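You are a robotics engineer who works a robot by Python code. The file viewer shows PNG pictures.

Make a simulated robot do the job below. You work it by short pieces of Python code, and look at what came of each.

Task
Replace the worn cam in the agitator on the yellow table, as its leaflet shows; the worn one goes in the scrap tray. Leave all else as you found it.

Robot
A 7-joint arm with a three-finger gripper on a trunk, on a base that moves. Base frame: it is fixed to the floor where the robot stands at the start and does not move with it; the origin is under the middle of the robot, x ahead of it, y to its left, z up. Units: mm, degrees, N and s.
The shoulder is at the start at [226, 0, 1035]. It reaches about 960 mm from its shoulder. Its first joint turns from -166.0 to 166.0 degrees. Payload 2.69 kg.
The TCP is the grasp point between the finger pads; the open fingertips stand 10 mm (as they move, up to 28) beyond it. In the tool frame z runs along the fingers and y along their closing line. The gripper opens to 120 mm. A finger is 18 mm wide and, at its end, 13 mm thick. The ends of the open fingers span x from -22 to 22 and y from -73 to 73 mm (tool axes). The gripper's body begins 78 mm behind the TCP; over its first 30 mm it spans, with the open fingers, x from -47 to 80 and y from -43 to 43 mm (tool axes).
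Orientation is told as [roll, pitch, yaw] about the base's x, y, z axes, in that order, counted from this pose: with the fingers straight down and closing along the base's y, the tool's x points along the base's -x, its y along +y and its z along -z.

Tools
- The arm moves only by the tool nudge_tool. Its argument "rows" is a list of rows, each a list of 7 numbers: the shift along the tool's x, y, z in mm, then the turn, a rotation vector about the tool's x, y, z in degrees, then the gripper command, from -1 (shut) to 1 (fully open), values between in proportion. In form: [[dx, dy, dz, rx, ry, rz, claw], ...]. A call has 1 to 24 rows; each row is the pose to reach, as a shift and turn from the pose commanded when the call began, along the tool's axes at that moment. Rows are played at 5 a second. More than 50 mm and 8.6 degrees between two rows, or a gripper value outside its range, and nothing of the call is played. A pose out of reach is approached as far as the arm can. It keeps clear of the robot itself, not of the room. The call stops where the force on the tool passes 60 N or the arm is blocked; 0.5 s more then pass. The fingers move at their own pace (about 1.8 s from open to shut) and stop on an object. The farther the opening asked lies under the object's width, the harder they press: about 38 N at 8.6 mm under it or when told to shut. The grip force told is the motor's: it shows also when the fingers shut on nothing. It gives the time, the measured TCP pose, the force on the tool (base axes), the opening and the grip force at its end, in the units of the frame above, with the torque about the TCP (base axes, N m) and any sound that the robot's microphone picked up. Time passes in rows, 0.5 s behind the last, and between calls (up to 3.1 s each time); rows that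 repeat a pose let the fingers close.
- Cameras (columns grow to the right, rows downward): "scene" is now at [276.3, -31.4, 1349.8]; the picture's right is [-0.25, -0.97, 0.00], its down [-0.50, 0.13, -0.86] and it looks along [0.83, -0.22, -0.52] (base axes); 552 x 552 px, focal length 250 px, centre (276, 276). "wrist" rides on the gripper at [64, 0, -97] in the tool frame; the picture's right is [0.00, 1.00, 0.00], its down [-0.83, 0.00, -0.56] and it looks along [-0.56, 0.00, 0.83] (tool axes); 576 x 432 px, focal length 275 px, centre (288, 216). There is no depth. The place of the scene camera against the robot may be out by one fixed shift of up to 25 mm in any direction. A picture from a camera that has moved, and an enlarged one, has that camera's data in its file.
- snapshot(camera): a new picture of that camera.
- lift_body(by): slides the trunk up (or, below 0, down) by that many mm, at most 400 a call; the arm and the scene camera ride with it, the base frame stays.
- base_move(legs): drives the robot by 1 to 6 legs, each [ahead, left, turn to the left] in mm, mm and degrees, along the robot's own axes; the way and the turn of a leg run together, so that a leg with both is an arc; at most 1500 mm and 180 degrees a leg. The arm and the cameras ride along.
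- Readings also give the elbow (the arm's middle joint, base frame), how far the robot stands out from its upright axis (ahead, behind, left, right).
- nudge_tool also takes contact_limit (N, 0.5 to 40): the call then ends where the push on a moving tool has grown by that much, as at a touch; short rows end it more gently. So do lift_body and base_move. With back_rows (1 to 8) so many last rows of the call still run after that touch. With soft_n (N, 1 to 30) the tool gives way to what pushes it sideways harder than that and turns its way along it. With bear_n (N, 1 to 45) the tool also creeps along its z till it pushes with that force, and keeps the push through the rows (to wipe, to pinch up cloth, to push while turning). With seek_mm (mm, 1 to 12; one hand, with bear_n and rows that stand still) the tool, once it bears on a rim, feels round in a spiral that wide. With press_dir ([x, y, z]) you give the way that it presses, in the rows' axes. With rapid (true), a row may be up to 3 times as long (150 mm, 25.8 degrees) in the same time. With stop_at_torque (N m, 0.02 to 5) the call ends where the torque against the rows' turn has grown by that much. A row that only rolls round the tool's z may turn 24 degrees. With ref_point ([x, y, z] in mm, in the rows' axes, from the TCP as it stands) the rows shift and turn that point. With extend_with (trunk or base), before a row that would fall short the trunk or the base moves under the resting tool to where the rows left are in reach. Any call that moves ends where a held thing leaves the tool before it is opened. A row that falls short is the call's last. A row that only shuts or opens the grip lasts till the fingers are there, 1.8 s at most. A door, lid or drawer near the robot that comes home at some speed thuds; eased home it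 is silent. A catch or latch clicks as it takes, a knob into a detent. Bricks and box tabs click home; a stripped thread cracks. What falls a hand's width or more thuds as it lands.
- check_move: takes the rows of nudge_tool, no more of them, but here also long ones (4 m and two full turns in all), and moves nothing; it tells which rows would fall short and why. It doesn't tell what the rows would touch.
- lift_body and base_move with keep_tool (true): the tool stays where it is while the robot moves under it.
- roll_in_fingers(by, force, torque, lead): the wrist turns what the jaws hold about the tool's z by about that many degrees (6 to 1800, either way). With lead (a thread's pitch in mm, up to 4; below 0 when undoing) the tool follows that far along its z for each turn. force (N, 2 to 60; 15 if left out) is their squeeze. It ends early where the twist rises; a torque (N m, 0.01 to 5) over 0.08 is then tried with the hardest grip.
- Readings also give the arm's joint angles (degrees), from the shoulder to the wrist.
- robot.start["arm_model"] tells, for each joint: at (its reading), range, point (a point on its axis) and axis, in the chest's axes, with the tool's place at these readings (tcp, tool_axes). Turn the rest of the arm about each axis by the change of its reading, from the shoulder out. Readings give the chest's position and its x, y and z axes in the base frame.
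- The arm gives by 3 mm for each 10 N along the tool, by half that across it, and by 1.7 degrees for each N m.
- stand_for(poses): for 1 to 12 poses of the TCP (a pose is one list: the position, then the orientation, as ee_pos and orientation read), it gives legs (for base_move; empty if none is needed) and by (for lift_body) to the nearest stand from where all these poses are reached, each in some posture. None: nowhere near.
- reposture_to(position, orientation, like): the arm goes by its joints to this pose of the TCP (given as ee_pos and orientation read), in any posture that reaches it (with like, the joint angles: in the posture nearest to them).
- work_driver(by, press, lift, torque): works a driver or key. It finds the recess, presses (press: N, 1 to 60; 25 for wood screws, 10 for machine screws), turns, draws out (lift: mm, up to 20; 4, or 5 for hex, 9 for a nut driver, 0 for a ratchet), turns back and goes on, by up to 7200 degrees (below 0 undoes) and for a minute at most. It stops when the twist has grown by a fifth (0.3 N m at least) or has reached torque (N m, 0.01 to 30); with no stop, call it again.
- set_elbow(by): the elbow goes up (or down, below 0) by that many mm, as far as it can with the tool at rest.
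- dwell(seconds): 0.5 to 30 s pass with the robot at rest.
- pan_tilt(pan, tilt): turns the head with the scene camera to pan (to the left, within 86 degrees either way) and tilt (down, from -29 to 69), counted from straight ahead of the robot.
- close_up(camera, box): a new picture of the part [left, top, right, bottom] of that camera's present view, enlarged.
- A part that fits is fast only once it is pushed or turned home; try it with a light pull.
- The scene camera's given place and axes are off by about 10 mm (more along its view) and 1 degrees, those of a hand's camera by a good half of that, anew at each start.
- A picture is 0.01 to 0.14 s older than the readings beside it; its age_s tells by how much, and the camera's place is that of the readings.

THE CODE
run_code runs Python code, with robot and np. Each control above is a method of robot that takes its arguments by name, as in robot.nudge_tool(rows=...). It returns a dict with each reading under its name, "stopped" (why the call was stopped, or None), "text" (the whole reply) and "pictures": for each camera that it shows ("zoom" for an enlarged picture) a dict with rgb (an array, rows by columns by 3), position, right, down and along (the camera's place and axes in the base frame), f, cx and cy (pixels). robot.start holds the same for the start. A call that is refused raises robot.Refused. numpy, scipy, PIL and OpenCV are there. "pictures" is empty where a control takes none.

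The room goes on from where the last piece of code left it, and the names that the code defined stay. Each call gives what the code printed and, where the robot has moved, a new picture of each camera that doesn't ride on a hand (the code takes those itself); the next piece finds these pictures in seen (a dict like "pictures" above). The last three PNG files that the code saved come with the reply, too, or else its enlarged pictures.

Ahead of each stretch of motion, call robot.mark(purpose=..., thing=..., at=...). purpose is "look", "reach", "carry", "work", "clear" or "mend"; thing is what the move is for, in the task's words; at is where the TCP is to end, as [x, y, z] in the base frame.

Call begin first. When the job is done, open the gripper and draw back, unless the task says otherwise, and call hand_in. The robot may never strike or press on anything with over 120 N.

Request:
begin()

```text
The code runs in /workdir/runs/start0.
t: 0.0
ee_pos: [163.5, -425.2, 999.7]
orientation: [0.1, 0.0, 0.1]
wrist_force: [0.5, 0.1, 0.9]
ft_torque: [-0.01, 0.02, 0.02]
width: 120.3
grasp_force: 0.0
joint angles: [45.1, 95.2, 63.1, 109.3, 75.2, 113.3, 21.3]
elbow: [458.7, -277.3, 1082.9]
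trunk travel left (down, up): [-612.0, 1.0]
robot x, y, heading: [2.6, 0.5, -0.1]
stands out: [529.0, 306.0, 306.0, 507.0]
chest position: [126.0, 0.4, 1036.1]
chest axes: [[1.0, 0.0, 0.0], [0.0, 1.0, 0.0], [0.0, 0.0, 1.0]]
head pan, tilt: [-14.6, 31.0]
at 0 s; pictures: scene
```

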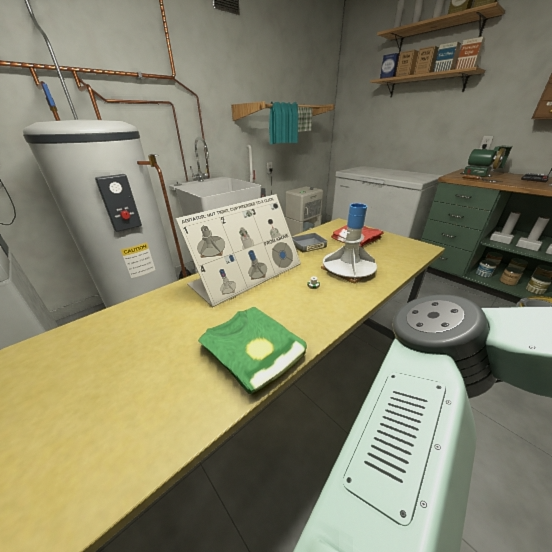

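```python
from PIL import Image
print(robot.start.keys())
print(robot.start["arm_model"])
p=robot.start["pictures"]["scene"]
print({k:v for k,v in p.items() if k!='rgb'})
r=robot.close_up(camera="scene",box=[170,185,310,315])
print(r['text'])
z=r['pictures']['zoom']; print(z['rgb'].shape)
Image.fromarray(z['rgb']).save('a.png')
r=robot.close_up(camera="scene",box=[285,190,395,300])
Image.fromarray(r['pictures']['zoom']['rgb']).save('b.png')
r=robot.snapshot(camera="wrist")
Image.fromarray(r['pictures']['wrist']['rgb']).save('c.png')
```

```text
dict_keys(['stopped', 'text', 't', 'ee_pos', 'orientation', 'wrist_force', 'ft_torque', 'width', 'grasp_force', 'joint angles', 'elbow', 'trunk travel left (down, up)', 'robot x, y, heading', 'stands out', 'chest position', 'chest axes', 'head pan, tilt', 'pictures', 'arm_model'])
{'at': [45.08, 95.16, 63.07, 109.27, 75.23, 113.34, 21.35], 'range': [[-164.0, 164.0], [-66.0, 124.0], [-147.0, 147.0], [2.0, 147.0], [-164.0, 164.0], [-115.0, 115.0], [-172.0, 172.0]], 'point': [[100.0, 0.0, 100.0], [100.0, 0.0, 0.0], [175.9, -76.2, 9.7], [329.9, -275.1, 48.3], [247.1, -344.1, 102.2], [37.8, -425.9, 199.2], [37.7, -425.9, 129.2]], 'axis': [[0.0, 0.0, -1.0], [-0.7081, -0.7061, 0.0], [0.7032, -0.7053, 0.0899], [-0.2642, -0.3766, -0.8879], [-0.8551, -0.3343, 0.3962], [0.364, -0.9314, -0.0003], [-0.0002, 0.0003, -1.0]], 'slides': [False, False, False, False, False, False, False], 'tcp': [37.7, -425.9, -36.2], 'tool_axes': [[-1.0, 0.0, 0.0002], [0.0, 1.0, 0.0003], [-0.0002, 0.0003, -1.0]]}
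{'position': array([ 276.3,  -31.4, 1349.8]), 'right': array([-0.2521, -0.9677,  0.    ]), 'down': array([-0.4986,  0.1299, -0.857 ]), 'along': array([ 0.8293, -0.2161, -0.5153]), 'f': 250.2, 'cx': 276.0, 'cy': 276.0, 'age_s': 0.027}
3.94 times; it has an f, cx and cy of its own
(552, 552, 3)
at 0 s; pictures: a.png, b.png, c.png
```

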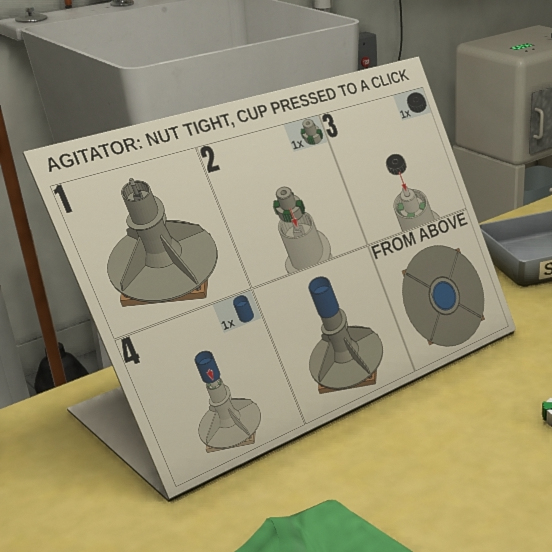

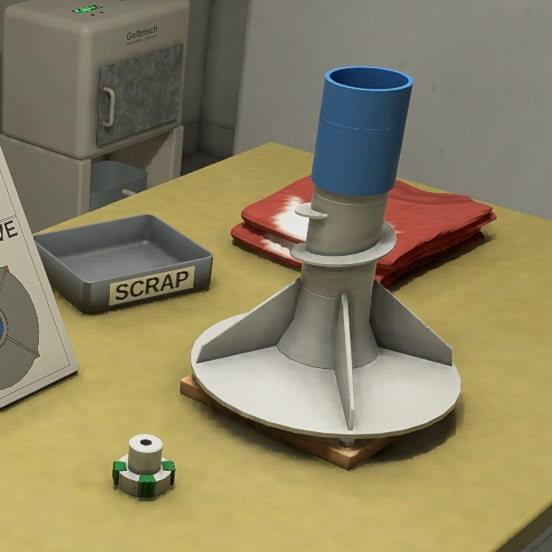

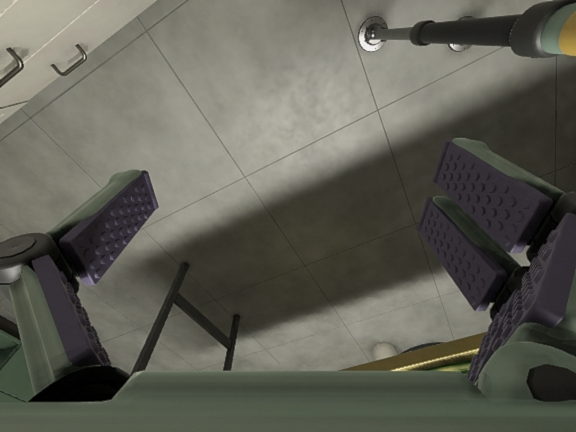

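```python
def cu(box,name,cam="scene",scale=1):
    r=robot.close_up(camera=cam,box=box)
    z=r['pictures']['zoom']
    im=Image.fromarray(z['rgb'])
    if scale!=1: im=im.resize((int(im.width*scale),int(im.height*scale)),Image.LANCZOS)
    im.save(name)
    return z
cu([185,212,245,272],'a.png',scale=1.6)
cu([228,200,288,260],'b.png',scale=1.6)
cu([205,245,275,315],'c.png',scale=1.6)
```

```text
at 0 s; pictures: a.png, b.png, c.png
```

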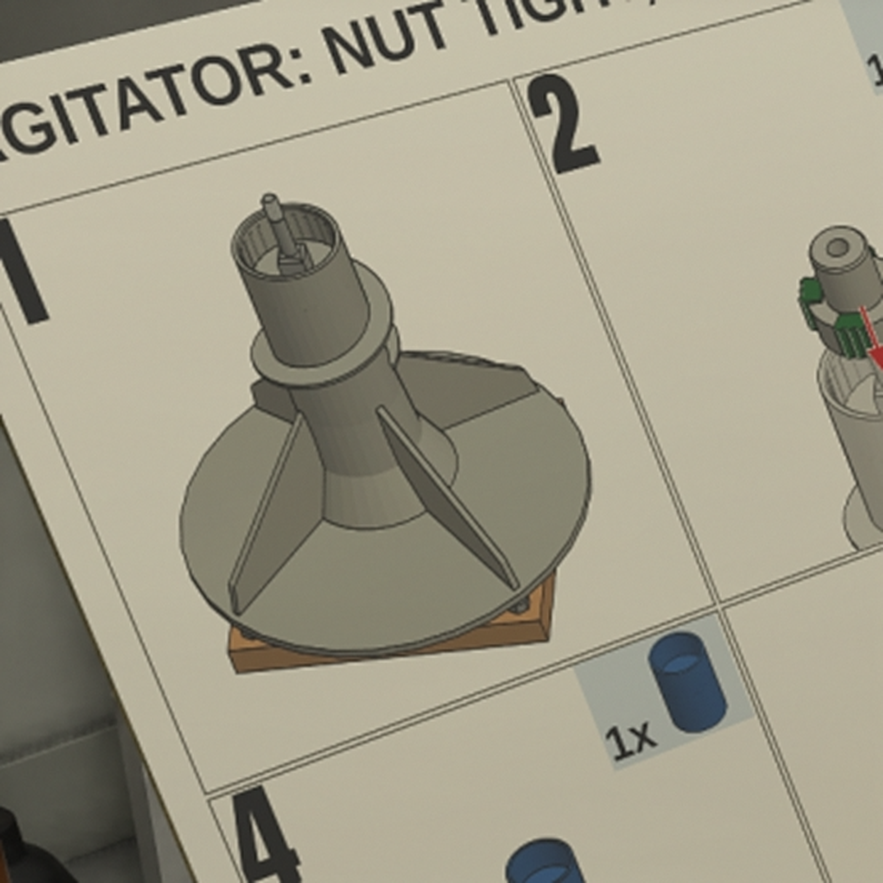

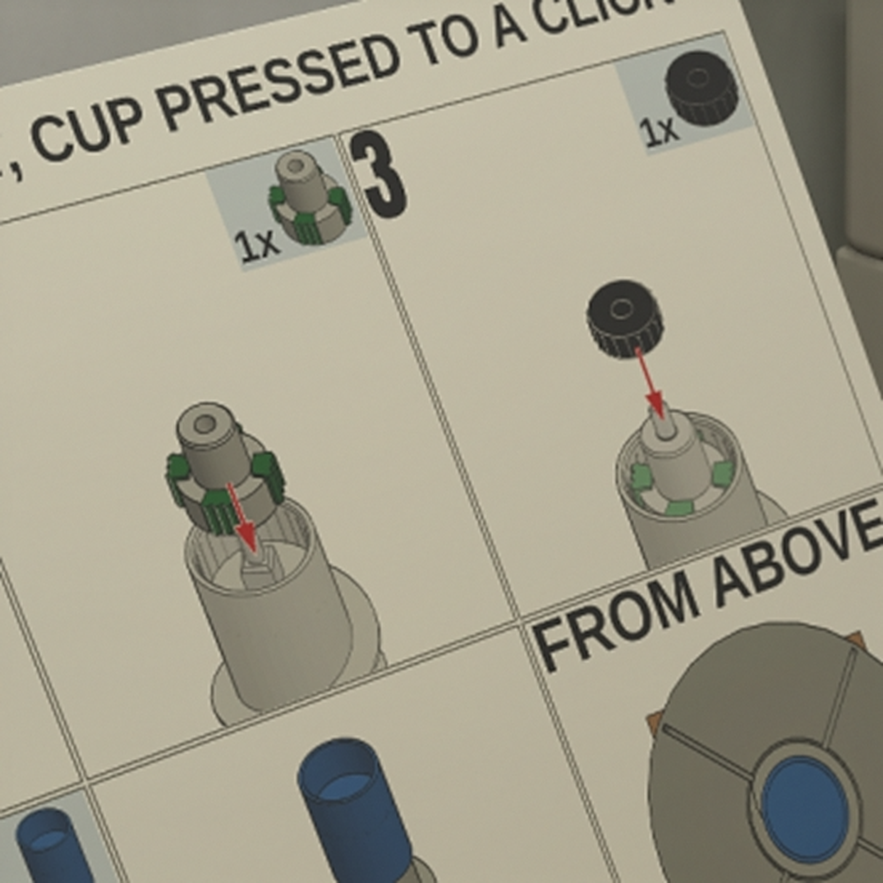

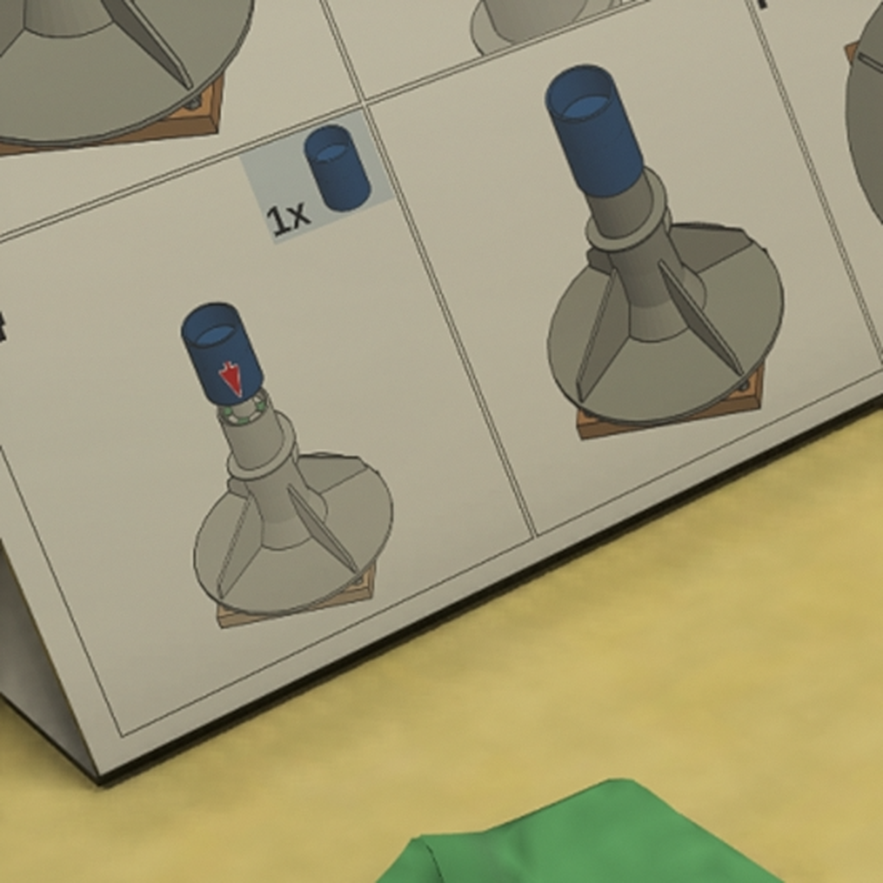

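```python
def ray(p,u,v):
    d=np.array(p['along'])+np.array(p['right'])*(u-p['cx'])/p['f']+np.array(p['down'])*(v-p['cy'])/p['f']
    return np.array(p['position'],float),d/np.linalg.norm(d)
def hit(p,u,v,z):
    o,d=ray(p,u,v); return o+d*(z-o[2])/d[2]
def proj(p,X):
    d=np.array(X,float)-np.array(p['position'])
    w=d@np.array(p['along'])
    return np.array([p['cx']+p['f']*(d@np.array(p['right']))/w,p['cy']+p['f']*(d@np.array(p['down']))/w])
S0=robot.start["pictures"]["scene"]
for z in (750,800,850,900):
    print(z,[ (n,hit(S0,u,v,z).round()[:2].tolist()) for n,u,v in [('corner',444,249),('edge',85,550),('farc',339,218),('far',0,350),('cam',313.5,287),('agit',350,272),('tray',311,245)]])
cam0=cu([300,270,328,298],'a.png',scale=1.4)
cu([330,195,380,245],'b.png',scale=1.4)
cu([300,200,552,452],'c.png',scale=1.6)
```

```text
750 [('corner', [1289.0, -1280.0]), ('edge', [473.0, 243.0]), ('farc', [1946.0, -959.0]), ('far', [1025.0, 663.0]), ('cam', [1111.0, -417.0]), ('agit', [1188.0, -635.0]), ('tray', [1531.0, -570.0])]
800 [('corner', [1205.0, -1176.0]), ('edge', [456.0, 220.0]), ('farc', [1807.0, -882.0]), ('far', [963.0, 605.0]), ('cam', [1041.0, -385.0]), ('agit', [1112.0, -584.0]), ('tray', [1426.0, -525.0])]
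850 [('corner', [1120.0, -1071.0]), ('edge', [440.0, 197.0]), ('farc', [1668.0, -805.0]), ('far', [900.0, 547.0]), ('cam', [972.0, -353.0]), ('agit', [1036.0, -534.0]), ('tray', [1322.0, -480.0])]
900 [('corner', [1036.0, -967.0]), ('edge', [423.0, 174.0]), ('farc', [1528.0, -727.0]), ('far', [838.0, 489.0]), ('cam', [902.0, -321.0]), ('agit', [960.0, -484.0]), ('tray', [1217.0, -436.0])]
at 0 s; pictures: a.png, b.png, c.png
```

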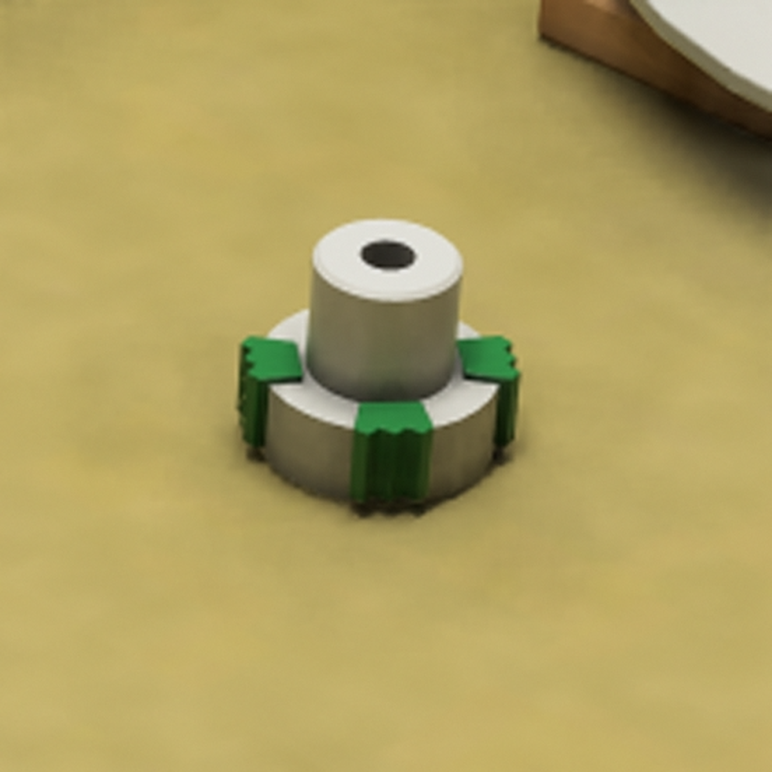

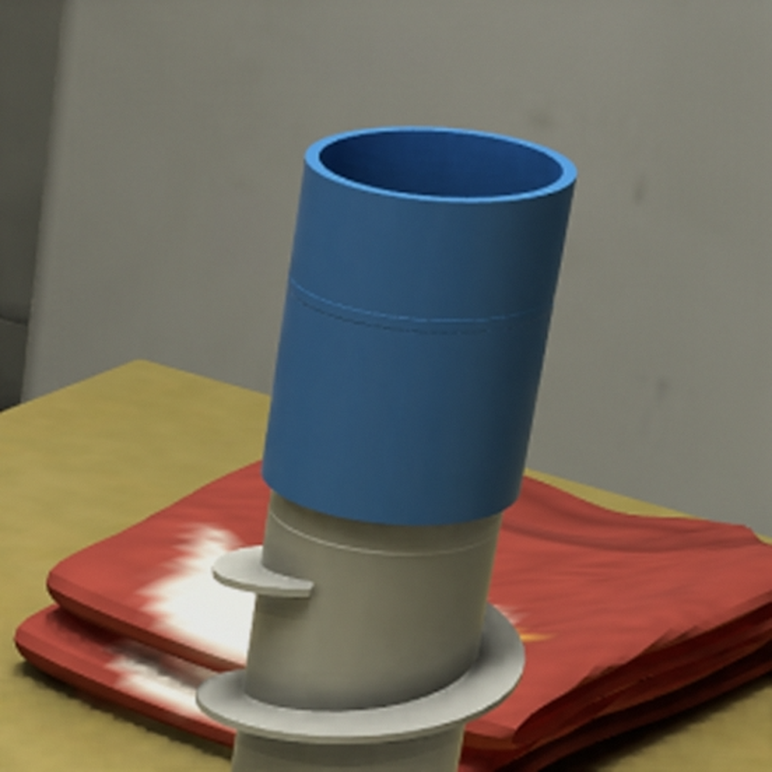

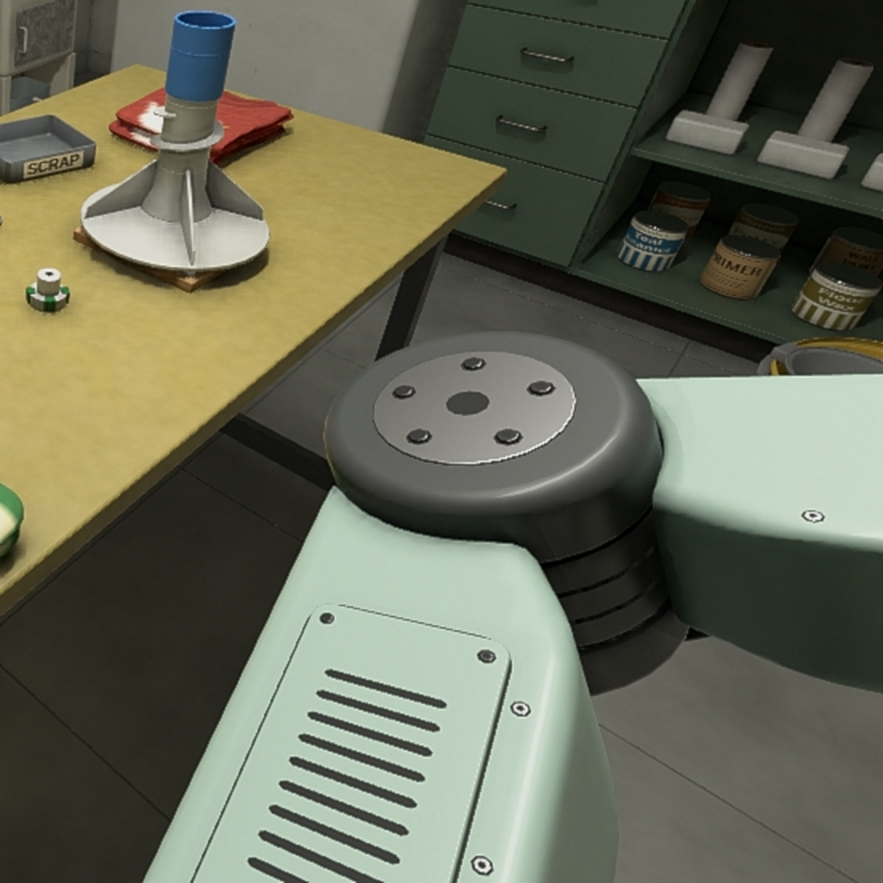

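```python
from scipy.spatial.transform import Rotation as Rot
from scipy.optimize import least_squares
AM=robot.start['arm_model']
Q0=np.array(AM['at']); PT=np.array(AM['point']); AX=np.array(AM['axis']); AX=AX/np.linalg.norm(AX,axis=1)[:,None]
RNG=np.array(AM['range'])
def fk(q,pts=False):
    R=np.eye(3); t=np.zeros(3); P=[]
    for i in range(7):
        P.append(R@PT[i]+t)
        Ri=Rot.from_rotvec(AX[i]*np.radians(q[i]-Q0[i])).as_matrix()
        t=R@(PT[i]-Ri@PT[i])+t; R=R@Ri
    p=R@np.array(AM['tcp'])+t; T=R@np.array(AM['tool_axes']).T
    return (p,T,np.array(P)) if pts else (p,T)
R0=np.diag([-1.,1,-1])
def ori2R(o): return Rot.from_euler('xyz',o,degrees=True).as_matrix()@R0
def R2ori(R): return Rot.from_matrix(R@R0.T).as_euler('xyz',degrees=True)
nh=np.array([.881,.473,0]); th=np.array([.473,-.881,0])
for zt in (790,805,820):
    # board corners (left, front) bottom
    A=hit(S0,285+181/5.018,190+393/5.018,zt); B=hit(S0,285+349/5.018,190+469/5.018,zt)
    print('board',A.round(),B.round(),np.linalg.norm(A-B).round())
    e=(B-A); c=(A+B)/2+np.array([-e[1],e[0],0])/2
    print(' centre',c.round(),c@nh,c@th)
    o,d=ray(S0,330+441/15.45,195+163/15.45)
    s=((c-o)[:2]@d[:2])/(d[:2]@d[:2]); top=o+s*d
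    print(' cup top',top.round(), 'dia',(577-305)/15.45/250.2*((top-o)@S0['along'])*0.96)
    o,d=ray(S0,330+392/15.45,195+480/15.45)
    s=((c-o)[:2]@d[:2])/(d[:2]@d[:2]); print(' cup bottom',(o+s*d).round())
    cc=hit(cam0,383/1.4,445/1.4,zt); o,d=ray(cam0,388/1.4,255/1.4); s=((cc-o)[:2]@d[:2])/(d[:2]@d[:2]); tp=o+s*d
    print(' cam',cc.round(),tp.round(),'hub dia',150/1.4/cam0['f']*((tp-o)@S0['along']),'outer',282/1.4/cam0['f']*((cc-o)@S0['along']))
# highest vertical-tool TCP
def ik(p,R,q0,w=0.02):
    def f(q):
        pp,T=fk(q); return np.r_[pp-p,Rot.from_matrix(T@R.T).as_rotvec()*300,w*(q-q0)]
    r=least_squares(f,np.clip(q0,RNG[:,0]+1e-3,RNG[:,1]-1e-3),bounds=(RNG[:,0],RNG[:,1]))
    return r.x,np.linalg.norm(r.fun[:6])
for dist in (350,450,550,620):
    for z in (1050,1100,1130,1160,1190):
        q,e=ik(np.array([100+dist,0,z-1036.]),R0,Q0)
        print(dist,z,q.round(),round(e,1))
```

```text
board [1191. -483.  790.] [1037. -565.  790.] 175.0
 centre [1156. -601.  790.] 733.7016995443657 1076.2083997385282
 cup top [1157. -599. 1078.] dia 67.08248740420447
 cup bottom [1156. -600.  993.]
 cam [1058. -394.  790.] [1059. -392.  830.] hub dia 26.619278534782843 outer 51.06769631205767
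board [1167. -471.  805.] [1017. -551.  805.] 170.0
 centre [1132. -586.  805.] 720.1665012714726 1051.6142116426406
 cup top [1133. -584. 1085.] dia 65.28499310076919
 cup bottom [1132. -585. 1003.]
 cam [1037. -384.  805.] [1038. -382.  844.] hub dia 25.90600740576937 outer 49.69932288461775
board [1142. -459.  820.] [ 997. -537.  820.] 165.0
 centre [1108. -571.  820.] 706.6313029985797 1027.020023546753
 cup top [1110. -569. 1092.] dia 63.48749879733392
 cup bottom [1109. -570. 1012.]
 cam [1016. -374.  820.] [1017. -372.  858.] hub dia 25.192736276755895 outer 48.33094945717783
350 1050 [-59. 100.  54. 118.  62. 115. 111.] 0.0
350 1100 [-60. 108.  53. 112.  57. 115. 114.] 0.0
350 1130 [-61. 113.  52. 108.  53. 115. 117.] 0.0
350 1160 [-62. 118.  52. 103.  50. 115. 120.] 0.0
350 1190 [-64. 123.  52.  98.  47. 115. 124.] 0.0
450 1050 [-51. 101.  62. 101.  72. 115. 123.] 0.0
450 1100 [-51. 109.  62.  95.  66. 115. 126.] 0.0
450 1130 [-51. 114.  62.  90.  63. 115. 129.] 0.0
450 1160 [-51. 119.  64.  86.  59. 115. 132.] 0.0
450 1190 [-51. 124.  65.  81.  56. 115. 134.] 4.0
550 1050 [-39. 103.  67.  78.  81. 115. 137.] 0.0
550 1100 [-38. 111.  70.  71.  75. 115. 140.] 0.0
550 1130 [-38. 116.  73.  66.  71. 115. 143.] 0.0
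550 1160 [-36. 121.  77.  61.  67. 115. 146.] 0.0
550 1190 [-36. 124.  78.  58.  65. 115. 148.] 11.0
620 1050 [-28. 104.  69.  56.  90. 115. 149.] 0.0
620 1100 [-25. 112.  76.  47.  82. 115. 154.] 0.0
620 1130 [-22. 117.  83.  39.  76. 115. 158.] 0.0
620 1160 [-16. 124. 100.  27.  65. 115. 166.] 0.1
620 1190 [-17. 124.  94.  29.  69. 115. 164.] 18.1
at 0 s; pictures: none, as the robot has not moved
```

```python
def nt(X): return np.array([X@nh,X@th,X[2]]).round()
def zb(u,v): return (285+u/5.018,190+v/5.018)
zt=805
b=hit(S0,*zb(86,312),zt); o,d=ray(S0,*zb(84,283)); s=((b-o)[:2]@d[:2])/(d[:2]@d[:2]); print('tray h',(o+s*d)[2]-zt); hz=(o+s*d)[2]
for uv in [(33,236),(148,214),(213,256),(84,283)]: print('tray',nt(hit(S0,*zb(*uv),hz)))
def za(u,v): return (165+0+u/3.94+5,180+v/3.94)
for uv in [(213,307),(300,264),(188,284)]: print('leaf',nt(hit(S0,*uv,zt)))
for uv in [(200,342),(254,310),(306,348),(252,392)]: print('green',nt(hit(S0,*uv,zt+10)))
for uv in [zb(232,235),zb(390,290),zb(495,220)]: print('red',nt(hit(S0,*uv,zt+10)))
for uv in [zb(192,365),zb(461,380),zb(345,438)]: print('skirt',nt(hit(S0,*uv,zt+30)))
for uv in [(444,249),(85,550),(300,368)]: print('edge',nt(hit(S0,*uv,zt)))
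print(robot.stand_for(poses=[[1132,-585,1150,0,0,88],[1037,-384,860,0,0,88],[1400,-520,860,0,0,88]]))
```

```text
tray h 31.42361783166575
tray [1096. 1076.  836.]
tray [1053. 1217.  836.]
tray [ 931. 1174.  836.]
tray [ 977. 1026.  836.]
leaf [888. 469. 805.]
leaf [896. 928. 805.]
leaf [1087.  473.  805.]
green [759. 351. 815.]
green [768. 557. 815.]
green [536. 558. 815.]
green [532. 363. 815.]
red [ 983. 1280.  815.]
red [ 785. 1278.  815.]
red [ 805. 1538.  815.]
skirt [798. 969. 835.]
skirt [ 625. 1116.  835.]
skirt [640. 959. 835.]
edge [ 503. 1592.  805.]
edge [503.  23. 805.]
edge [507. 502. 805.]
{'stopped': None, 'text': 'legs: [[600.0, -600.0, 0.0]]\nby: 0.0', 'legs': [[600.0, -600.0, 0.0]], 'by': 0.0, 'pictures': {}}
at 0 s; pictures: scene
```

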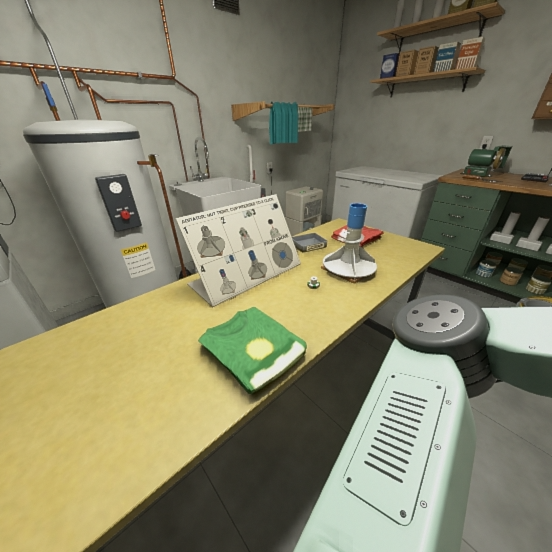

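```python
from scipy.spatial.transform import Slerp
ST={'r':robot.start}
def upd(r):
    ST['r']=r; return r
def cur():
    r=ST['r']; return np.array(r['ee_pos'],float),ori2R(r['orientation'])
def g(w): return float(np.clip(w/60-1,-1,1))
def Rz(yaw): return ori2R([0,0,yaw])
def torows(poses,ref=None):
    p0,Rr=ref if ref is not None else cur()
    return [[*(Rr.T@(np.array(p)-p0)).tolist(),*Rot.from_matrix(Rr.T@R).as_rotvec(degrees=True).tolist(),float(c)] for p,R,c in poses]
def show(r,keys=('t','stopped','ee_pos','orientation','wrist_force','ft_torque','width','grasp_force','joint angles','elbow')):
    print(r['text'])
def ease(n):
    s=np.linspace(0,1,n+1)[1:]; return 0.5*s+0.5*(3*s*s-2*s**3)
p0,Rc=cur()
sh=np.array([226,0,0.])
a0=np.arctan2(p0[1],p0[0]-226); r0=np.hypot(p0[1],p0[0]-226)
a1=np.radians(-18.5); r1=384
poses=[]
for s in ease(17):
    a=a0+(a1-a0)*s; rr=r0+(r1-r0)*s
    poses.append(([226+rr*np.cos(a),rr*np.sin(a),p0[2]+(1160-p0[2])*s],Rz(75*s),1))
rows=torows(poses)
print(robot.check_move(rows=rows)['text'])
print(np.linalg.norm(np.diff(np.array(rows)[:,:3],axis=0),axis=1).max())
```

```text
every row is in reach
43.41764764529811
at 0 s; pictures: scene
```

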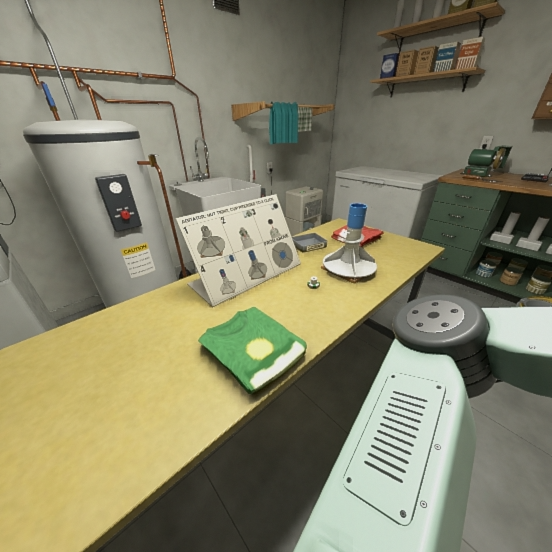

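```python
robot.mark(purpose="reach",thing="blue cup on the agitator",at=[1132,-585,1160])
r=upd(robot.nudge_tool(rows=rows)); show(r)
W=[]
def snapw(name=None):
    r=robot.snapshot(camera="wrist"); p=r['pictures']['wrist']
    p=dict(p); p['tcp'],p['R']=cur(); W.append(p)
    if name: Image.fromarray(p['rgb']).resize((1152,864),Image.LANCZOS).save(name)
    return p
w=snapw('a.png')
```

```text
t: 3.9
ee_pos: [592.2, -122.6, 1159.3]
orientation: [-0.1, -0.1, 75.0]
wrist_force: [0.9, -1.3, -0.3]
ft_torque: [0.0, 0.01, 0.05]
width: 120.3
grasp_force: 0.2
joint angles: [-39.8, 118.0, 55.7, 97.6, 54.0, 115.5, 30.0]
elbow: [481.6, 174.6, 1220.6]
joints allow a turn about the tool's z of: [140.0, -200.0]
trunk travel left (down, up): [-612.0, 1.0]
robot x, y, heading: [2.6, 0.5, -0.1]
stands out: [671.0, 306.0, 306.0, 306.0]
chest position: [126.6, 0.4, 1034.7]
chest axes: [[1.0, 0.0, 0.0], [0.0, 1.0, 0.0], [0.0, 0.0, 1.0]]
head pan, tilt: [-14.6, 31.0]
at 4 s; pictures: scene, a.png
```

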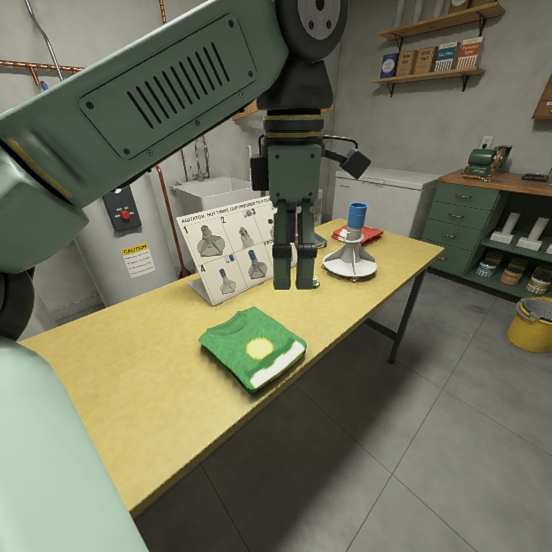

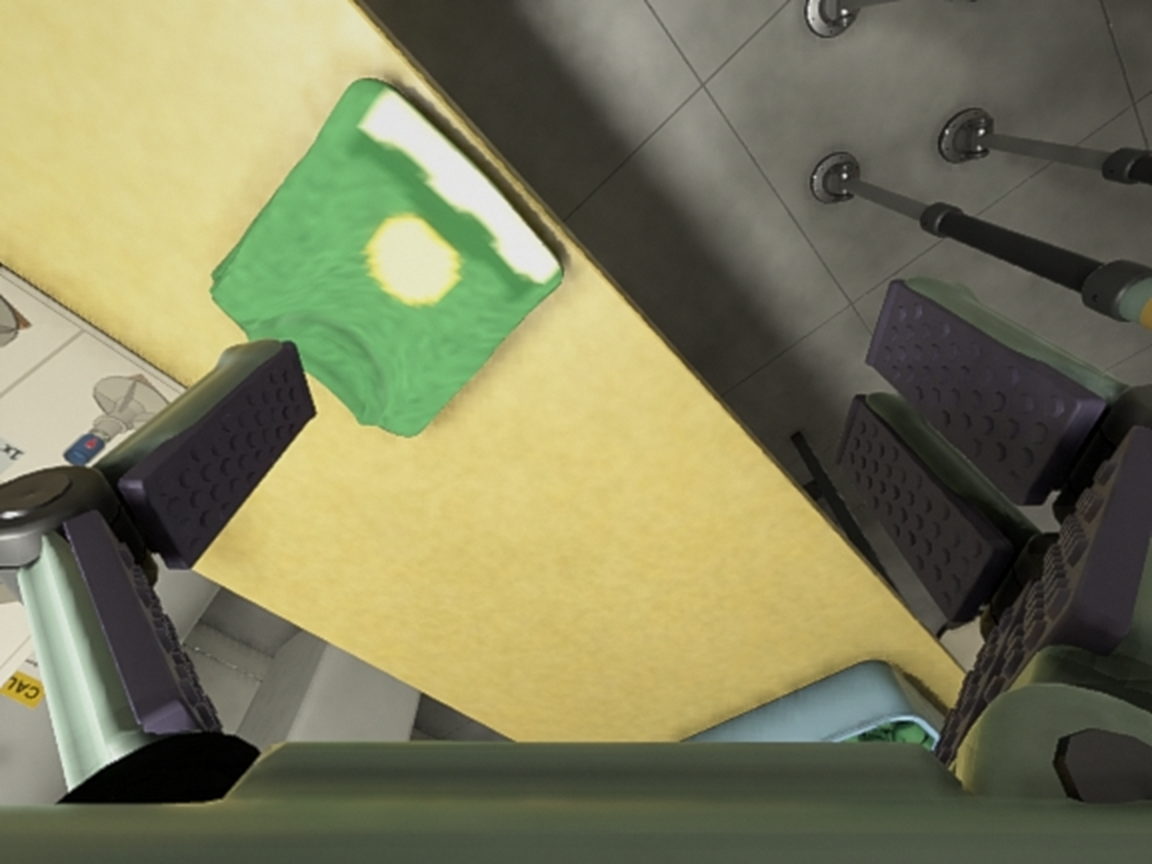

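```python
def tri(obs):
    A=np.zeros((3,3)); b=np.zeros(3)
    for p,u,v in obs:
        o,d=ray(p,u,v); M=np.eye(3)-np.outer(d,d); A+=M; b+=M@o
    X=np.linalg.solve(A,b)
    return X,[round(float(np.linalg.norm(np.cross(X-ray(p,u,v)[0],ray(p,u,v)[1]))),1) for p,u,v in obs]
S1=seen['scene']
print(tri([(S1,259.5,349),(w,206.5,130)]))
for z in (790,805,820,835):
    print(z,nt(hit(w,182,0,z)),nt(hit(w,480,333,z)),nt(hit(S1,444,249,z)),nt(hit(S1,134,506,z)),'leaf',nt(hit(w,0,132,z)),nt(hit(w,92,193,z)),nt(hit(S1,213,307,z)))
print({k:v for k,v in w.items() if k!='rgb'})
```

```text
(array([ 716.12535219, -103.20206917,  867.73313264]), [0.0, 0.0])
790 [499. 559. 790.] [ 505. -459.  790.] [ 509. 1628.  790.] [514.  92. 790.] leaf [875. 666. 790.] [875. 505. 790.] [905. 477. 790.]
805 [497. 555. 805.] [ 503. -431.  805.] [ 502. 1588.  805.] [507.  93. 805.] leaf [860. 659. 805.] [860. 503. 805.] [887. 468. 805.]
820 [494. 551. 820.] [ 500. -402.  820.] [ 494. 1549.  820.] [499.  95. 820.] leaf [846. 651. 820.] [846. 500. 820.] [868. 460. 820.]
835 [492. 547. 835.] [ 497. -373.  835.] [ 487. 1509.  835.] [491.  97. 835.] leaf [831. 644. 835.] [831. 498. 835.] [850. 451. 835.]
{'position': array([ 574.8, -184.5, 1257.3]), 'right': array([-0.967 ,  0.2547, -0.0024]), 'down': array([0.2104, 0.8043, 0.5557]), 'along': array([ 0.1435,  0.5369, -0.8314]), 'f': 274.8, 'cx': 288.0, 'cy': 216.0, 'age_s': 0.049, 'tcp': array([ 592.2, -122.6, 1159.3]), 'R': array([[-0.25881865, -0.96592357,  0.00213758],
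       [-0.96592436,  0.25882159,  0.00123413],
       [-0.00174533, -0.00174533, -0.99999695]])}
at 4 s; pictures: none, as the robot has not moved
```

```python
r=upd(robot.base_move(legs=[[0,0,28.3],[110,-902,0]])); show(r)
print(r['pictures'].keys())
w=snapw('a.png')
```

```text
t: 12.9
ee_pos: [1107.0, -574.2, 1159.1]
orientation: [-0.1, 0.0, 103.4]
wrist_force: [0.3, 0.0, 0.8]
ft_torque: [0.0, 0.0, 0.04]
width: 120.3
grasp_force: 0.1
joint angles: [-39.8, 117.9, 55.6, 97.6, 54.1, 115.5, 30.1]
elbow: [870.6, -366.2, 1220.7]
trunk travel left (down, up): [-611.0, 2.0]
robot x, y, heading: [525.7, -748.5, 28.7]
stands out: [672.0, 306.0, 306.0, 306.0]
chest position: [640.2, -689.0, 1033.8]
chest axes: [[0.8786, 0.4776, -0.0002], [-0.4776, 0.8786, -0.0003], [0.0, 0.0003, 1.0]]
head pan, tilt: [-14.6, 31.0]
dict_keys([])
at 13 s; pictures: scene, a.png
```

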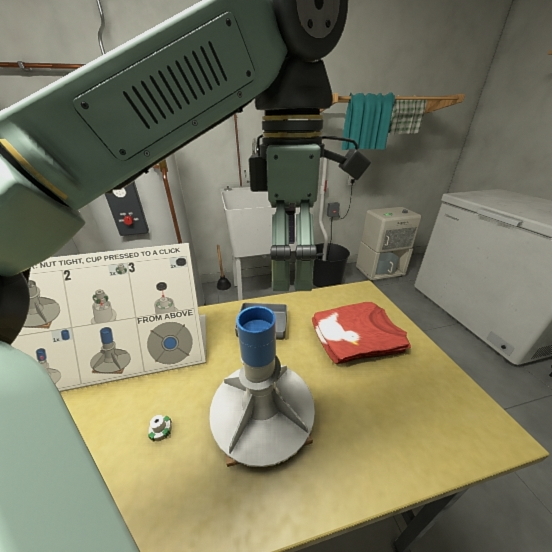

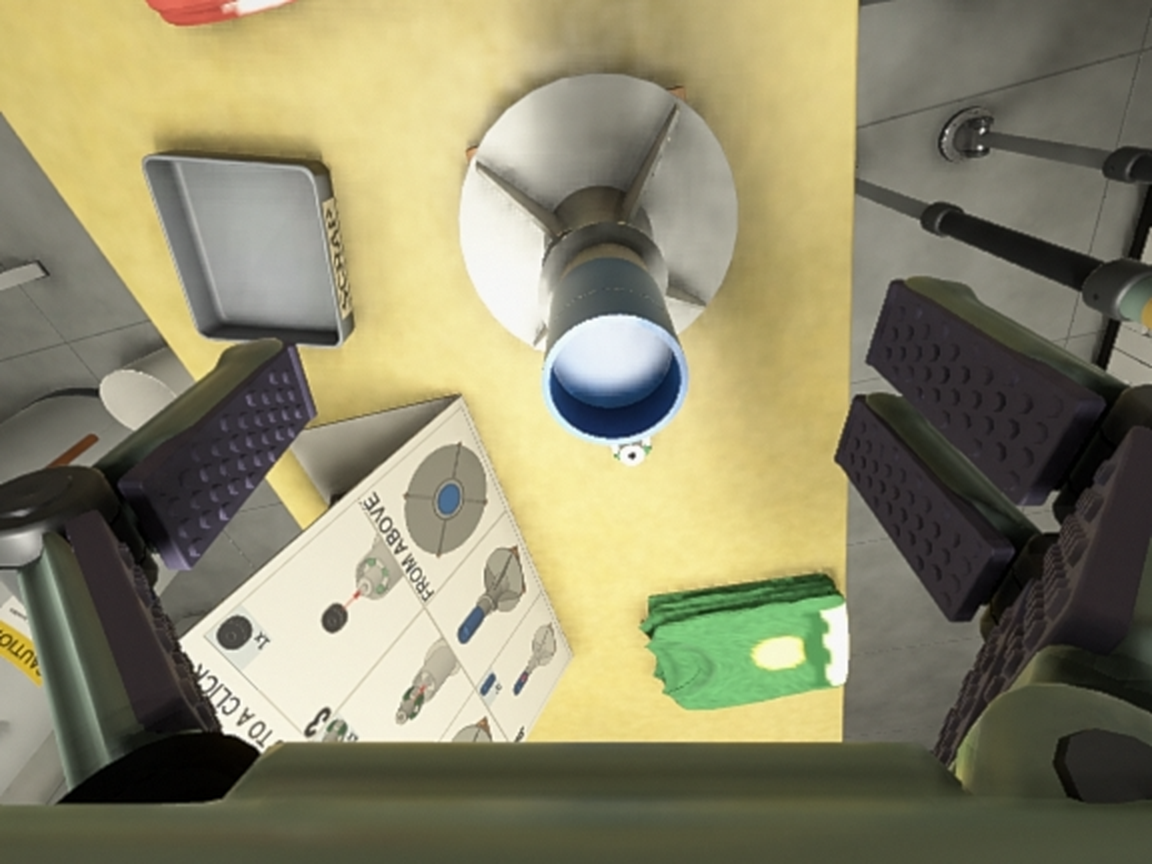

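```python
S2=seen['scene']
print({k:v for k,v in S2.items() if k!='rgb'})
zl=cu([30,235,210,415],'a.png',scale=2)
zc=cu([220,295,300,375],'b.png',scale=1.6)
zw=cu([250,120,370,240],'c.png',cam='wrist',scale=2)
print(zw['rgb'].shape,zw['f'],zw['cx'],zw['cy'])
```

```text
{'position': array([ 786.9, -644.5, 1348.3]), 'right': array([ 2.407e-01, -9.706e-01,  3.000e-04]), 'down': array([-0.5002, -0.1243, -0.8569]), 'along': array([ 0.8318,  0.2061, -0.5154]), 'f': 250.2, 'cx': 276.0, 'cy': 276.0, 'age_s': 0.019}
(432, 576, 3) 989.3 208.8 345.6
at 13 s; pictures: a.png, b.png, c.png
```

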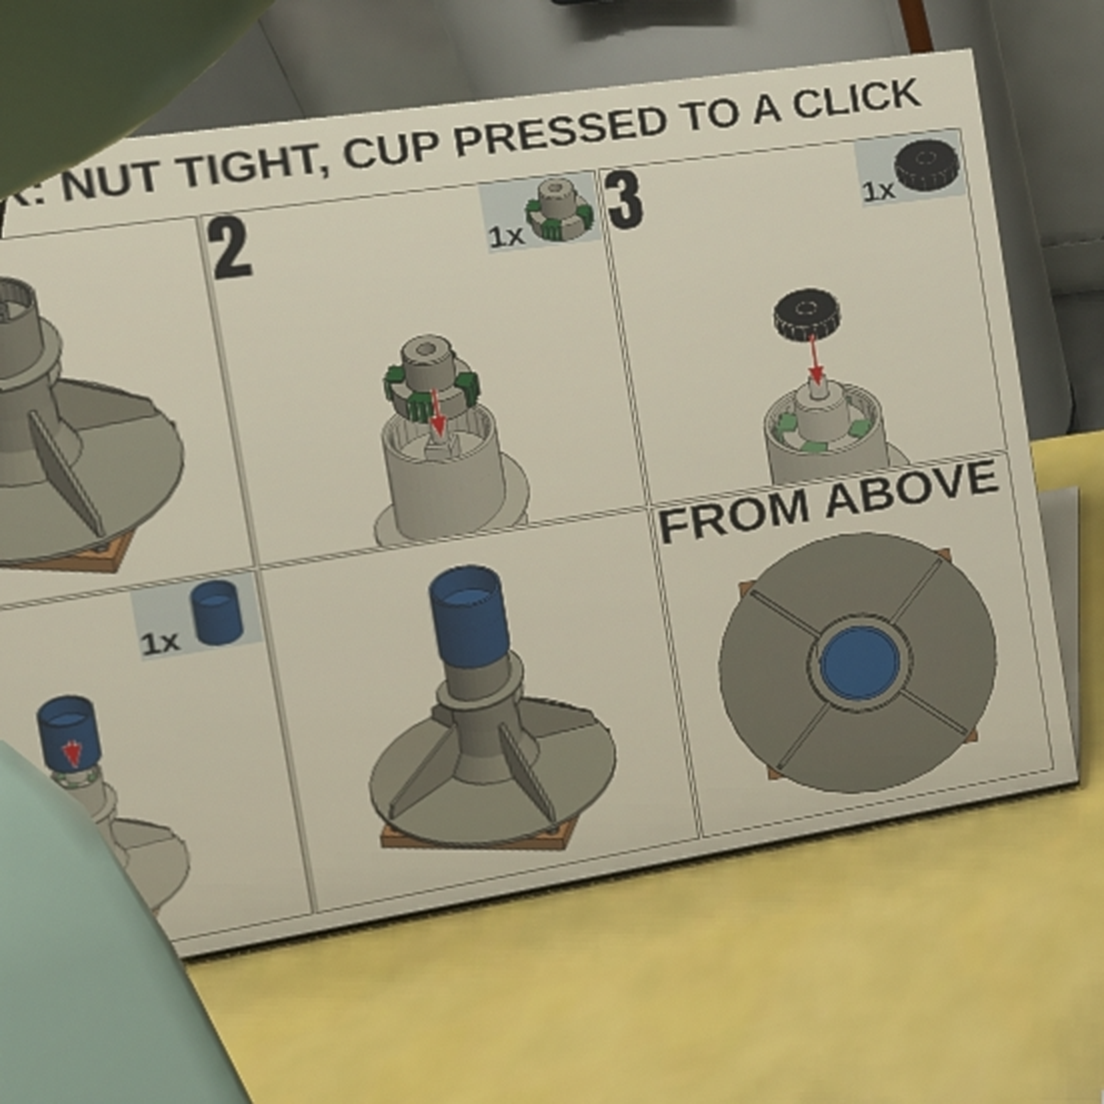

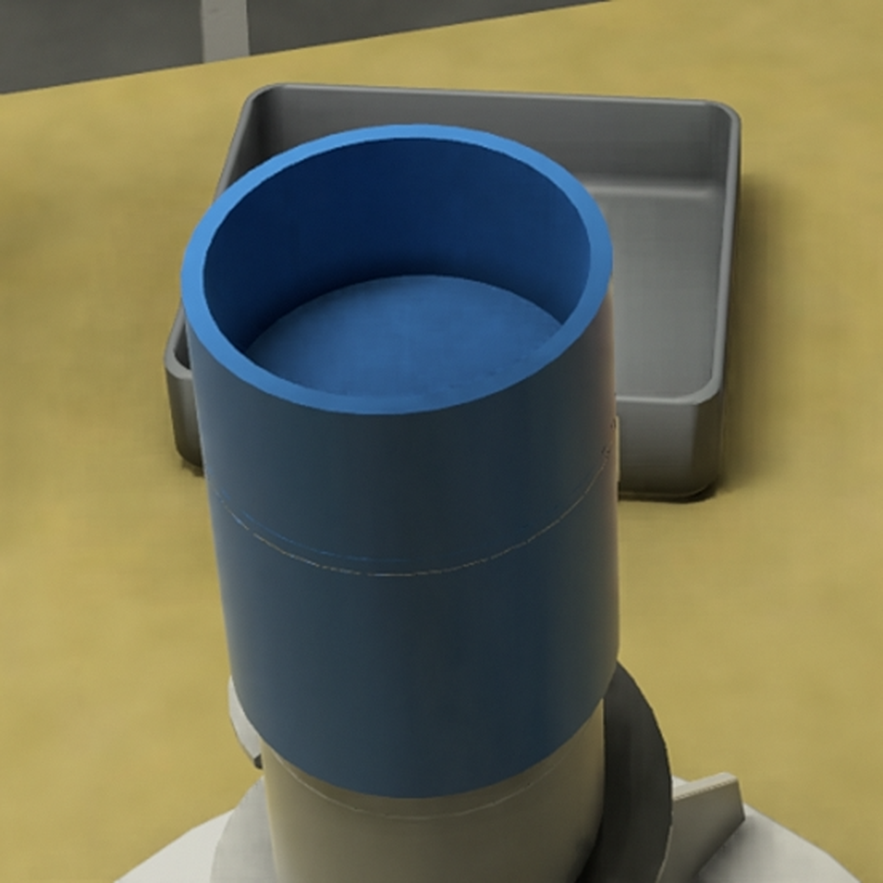

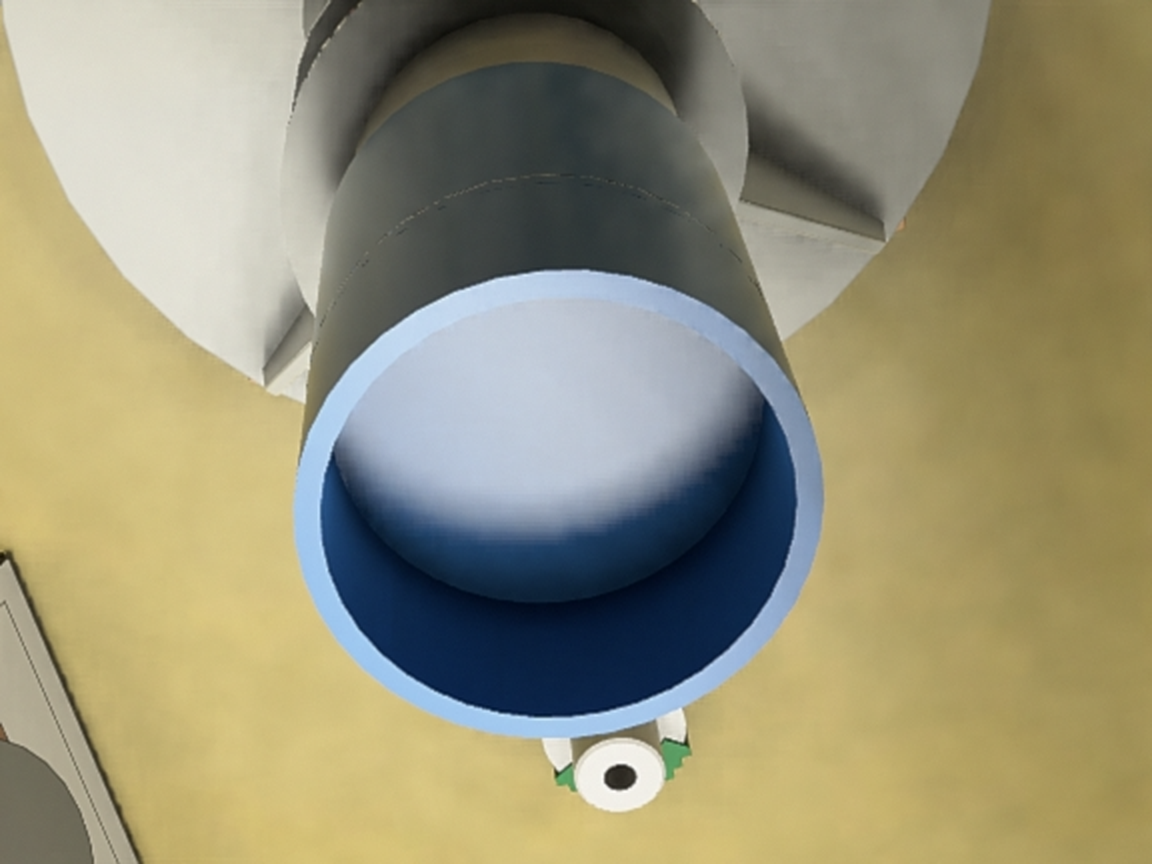

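```python
import cv2
from scipy.ndimage import map_coordinates, gaussian_filter
def circfit(P):
    P=np.array(P)[:,:2]; A=np.c_[2*P,np.ones(len(P))]; s=np.linalg.lstsq(A,(P**2).sum(1),rcond=None)[0]
    r=np.sqrt(s[2]+s[0]**2+s[1]**2); return s[0],s[1],r,np.std(np.linalg.norm(P-s[:2],axis=1))
def circ(p,pts,z,sc=1): return np.round(circfit([hit(p,u/sc,v/sc,z) for u,v in pts]),2)
cw=[(560,269),(294,505),(823,497),(550,737),(365,345),(760,345),(370,672),(750,668)]
cs=[(182,275),(612,262),(415,125),(380,413),(240,176),(560,176),(240,376),(540,366)]
for z in (1070,1080,1090,1100):
    print(z,circ(zw,cw,z,2),circ(zc,cs,z,1.6))
print('cup top S0+S2',tri([(S0,330+441/15.45,195+163/15.45),(zc,397/1.6,262/1.6)]))
zk=cu([145,410,175,445],'a.png',scale=1.6)
print('cam top', tri([(cam0,388/1.4,255/1.4),(zw,310,388.5)]))
print('leaflet corner',tri([(S0,170+515/3.943,180+331/3.943),(zl,1078/2,783/2)]),tri([(w,230,198),(zl,1078/2,783/2)]))
print('table corner',tri([(S0,444,249),(S2,549,456)]))
```

```text
1070 [ 1.08535e+03 -5.41220e+02  2.84800e+01  3.20000e-01] [ 1.09307e+03 -5.33620e+02  3.26800e+01  4.10000e-01]
1080 [ 1.08743e+03 -5.46360e+02  2.69600e+01  3.00000e-01] [ 1.08206e+03 -5.37610e+02  3.15100e+01  4.00000e-01]
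1090 [ 1.0895e+03 -5.5151e+02  2.5430e+01  2.9000e-01] [ 1.07106e+03 -5.41590e+02  3.03300e+01  3.80000e-01]
1100 [ 1.09158e+03 -5.56660e+02  2.39100e+01  2.70000e-01] [ 1.06006e+03 -5.45580e+02  2.91600e+01  3.70000e-01]
cup top S0+S2 (array([1063.85451608, -543.22365088, 1102.05010708]), [4.9, 4.9])
cam top (array([1008.33020505, -368.93760497,  863.18487355]), [0.4, 0.4])
leaflet corner (array([1157.53093657, -371.11740452,  842.82434734]), [2.8, 2.8]) (array([1168.63703062, -365.19436131,  821.58612349]), [2.8, 2.8])
table corner (array([ 1104.14178646, -1051.6567695 ,   859.49554357]), [0.1, 0.1])
at 13 s; pictures: a.png
```

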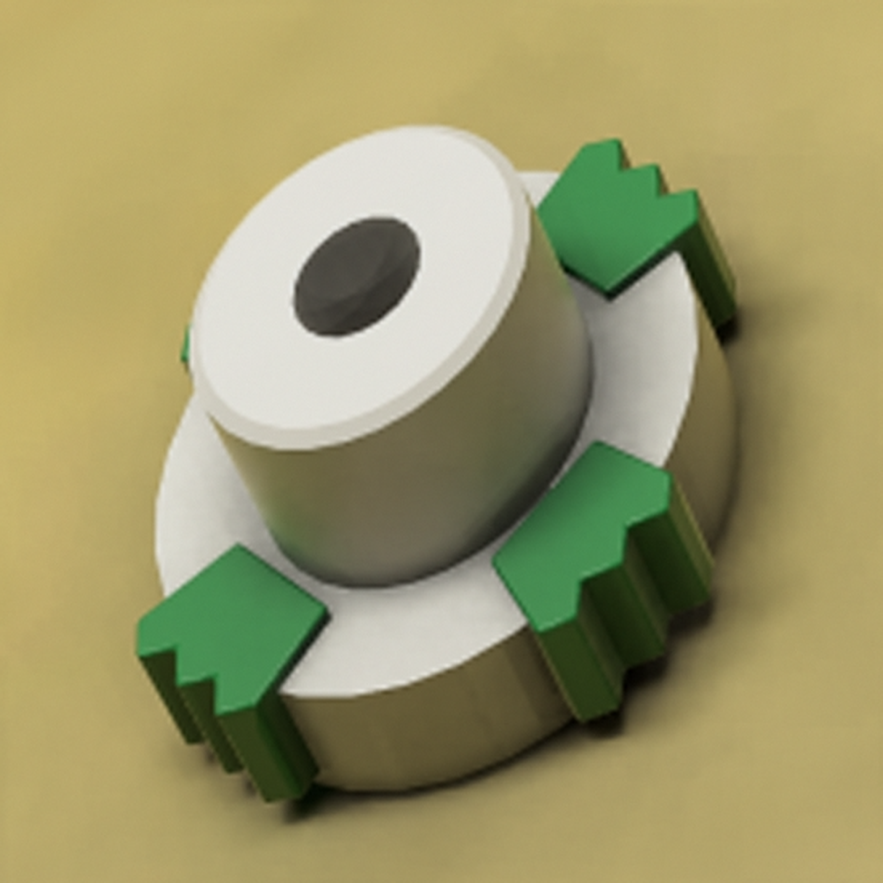

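```python
zf1=cu([40,160,200,290],'a.png',cam='wrist',scale=2)
zf2=cu([385,130,576,320],'b.png',cam='wrist',scale=2)
zf3=cu([245,195,345,295],'c.png',scale=1.8)
for z in (zf1,zf2,zf3): print(z['f'],z['cx'],z['cy'])
def toolcam(p,tcp=None,R=None):
    if tcp is None: tcp,R=cur()
    q=dict(p); q['position']=R.T@(np.array(p['position'])-tcp)
    for k in ('right','down','along'): q[k]=R.T@np.array(p[k])
    return q
tc=toolcam(zf1); print({k:v for k,v in tc.items() if k!='rgb'})
for X in [(9,-60,10),(-9,-60,10)]: print(X,2*proj(toolcam(zf1),X))
for X in [(22,60,10),(4,60,10),(-4,60,10),(-22,60,10)]: print(X,2*proj(toolcam(zf2),X))
for X in [(22,73,10),(4,73,10),(-4,73,10),(-22,73,10),(9,-60,10),(-9,-60,10)]: print(X,1.8*proj(toolcam(zf3),X))
```

```text
913.2 846.3 186.1
624.8 -78.8 195.5
1380.8 171.1 447.1
{'position': array([ 65.44232465,  -2.15851557, -97.69638148]), 'right': array([ 5.08978734e-03,  1.00000504e+00, -1.45337386e-04]), 'down': array([-0.83191675,  0.00407382, -0.55490796]), 'along': array([-0.55486571,  0.00300526,  0.83189602]), 'f': 913.2, 'cx': 846.3, 'cy': 186.1, 'age_s': 0.023}
(9, -60, 10) [813.03422088 174.91276761]
(-9, -60, 10) [878.95492216 399.20122505]
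(22, 60, 10) [521.84618601 134.59268168]
(4, 60, 10) [466.13907432 306.32768297]
(-4, 60, 10) [444.16409575 374.07258768]
(-22, 60, 10) [399.87810642 510.59832385]
(22, 73, 10) [ 541.06344036 1112.19895623]
(4, 73, 10) [ 401.55900897 1111.36936469]
(-4, 73, 10) [ 339.59581843 1111.00088795]
(-22, 73, 10) [ 200.26580009 1110.17233359]
(9, -60, 10) [412.65074125 638.20690778]
(-9, -60, 10) [309.74298418 637.74618964]
at 13 s; pictures: a.png, b.png, c.png
```

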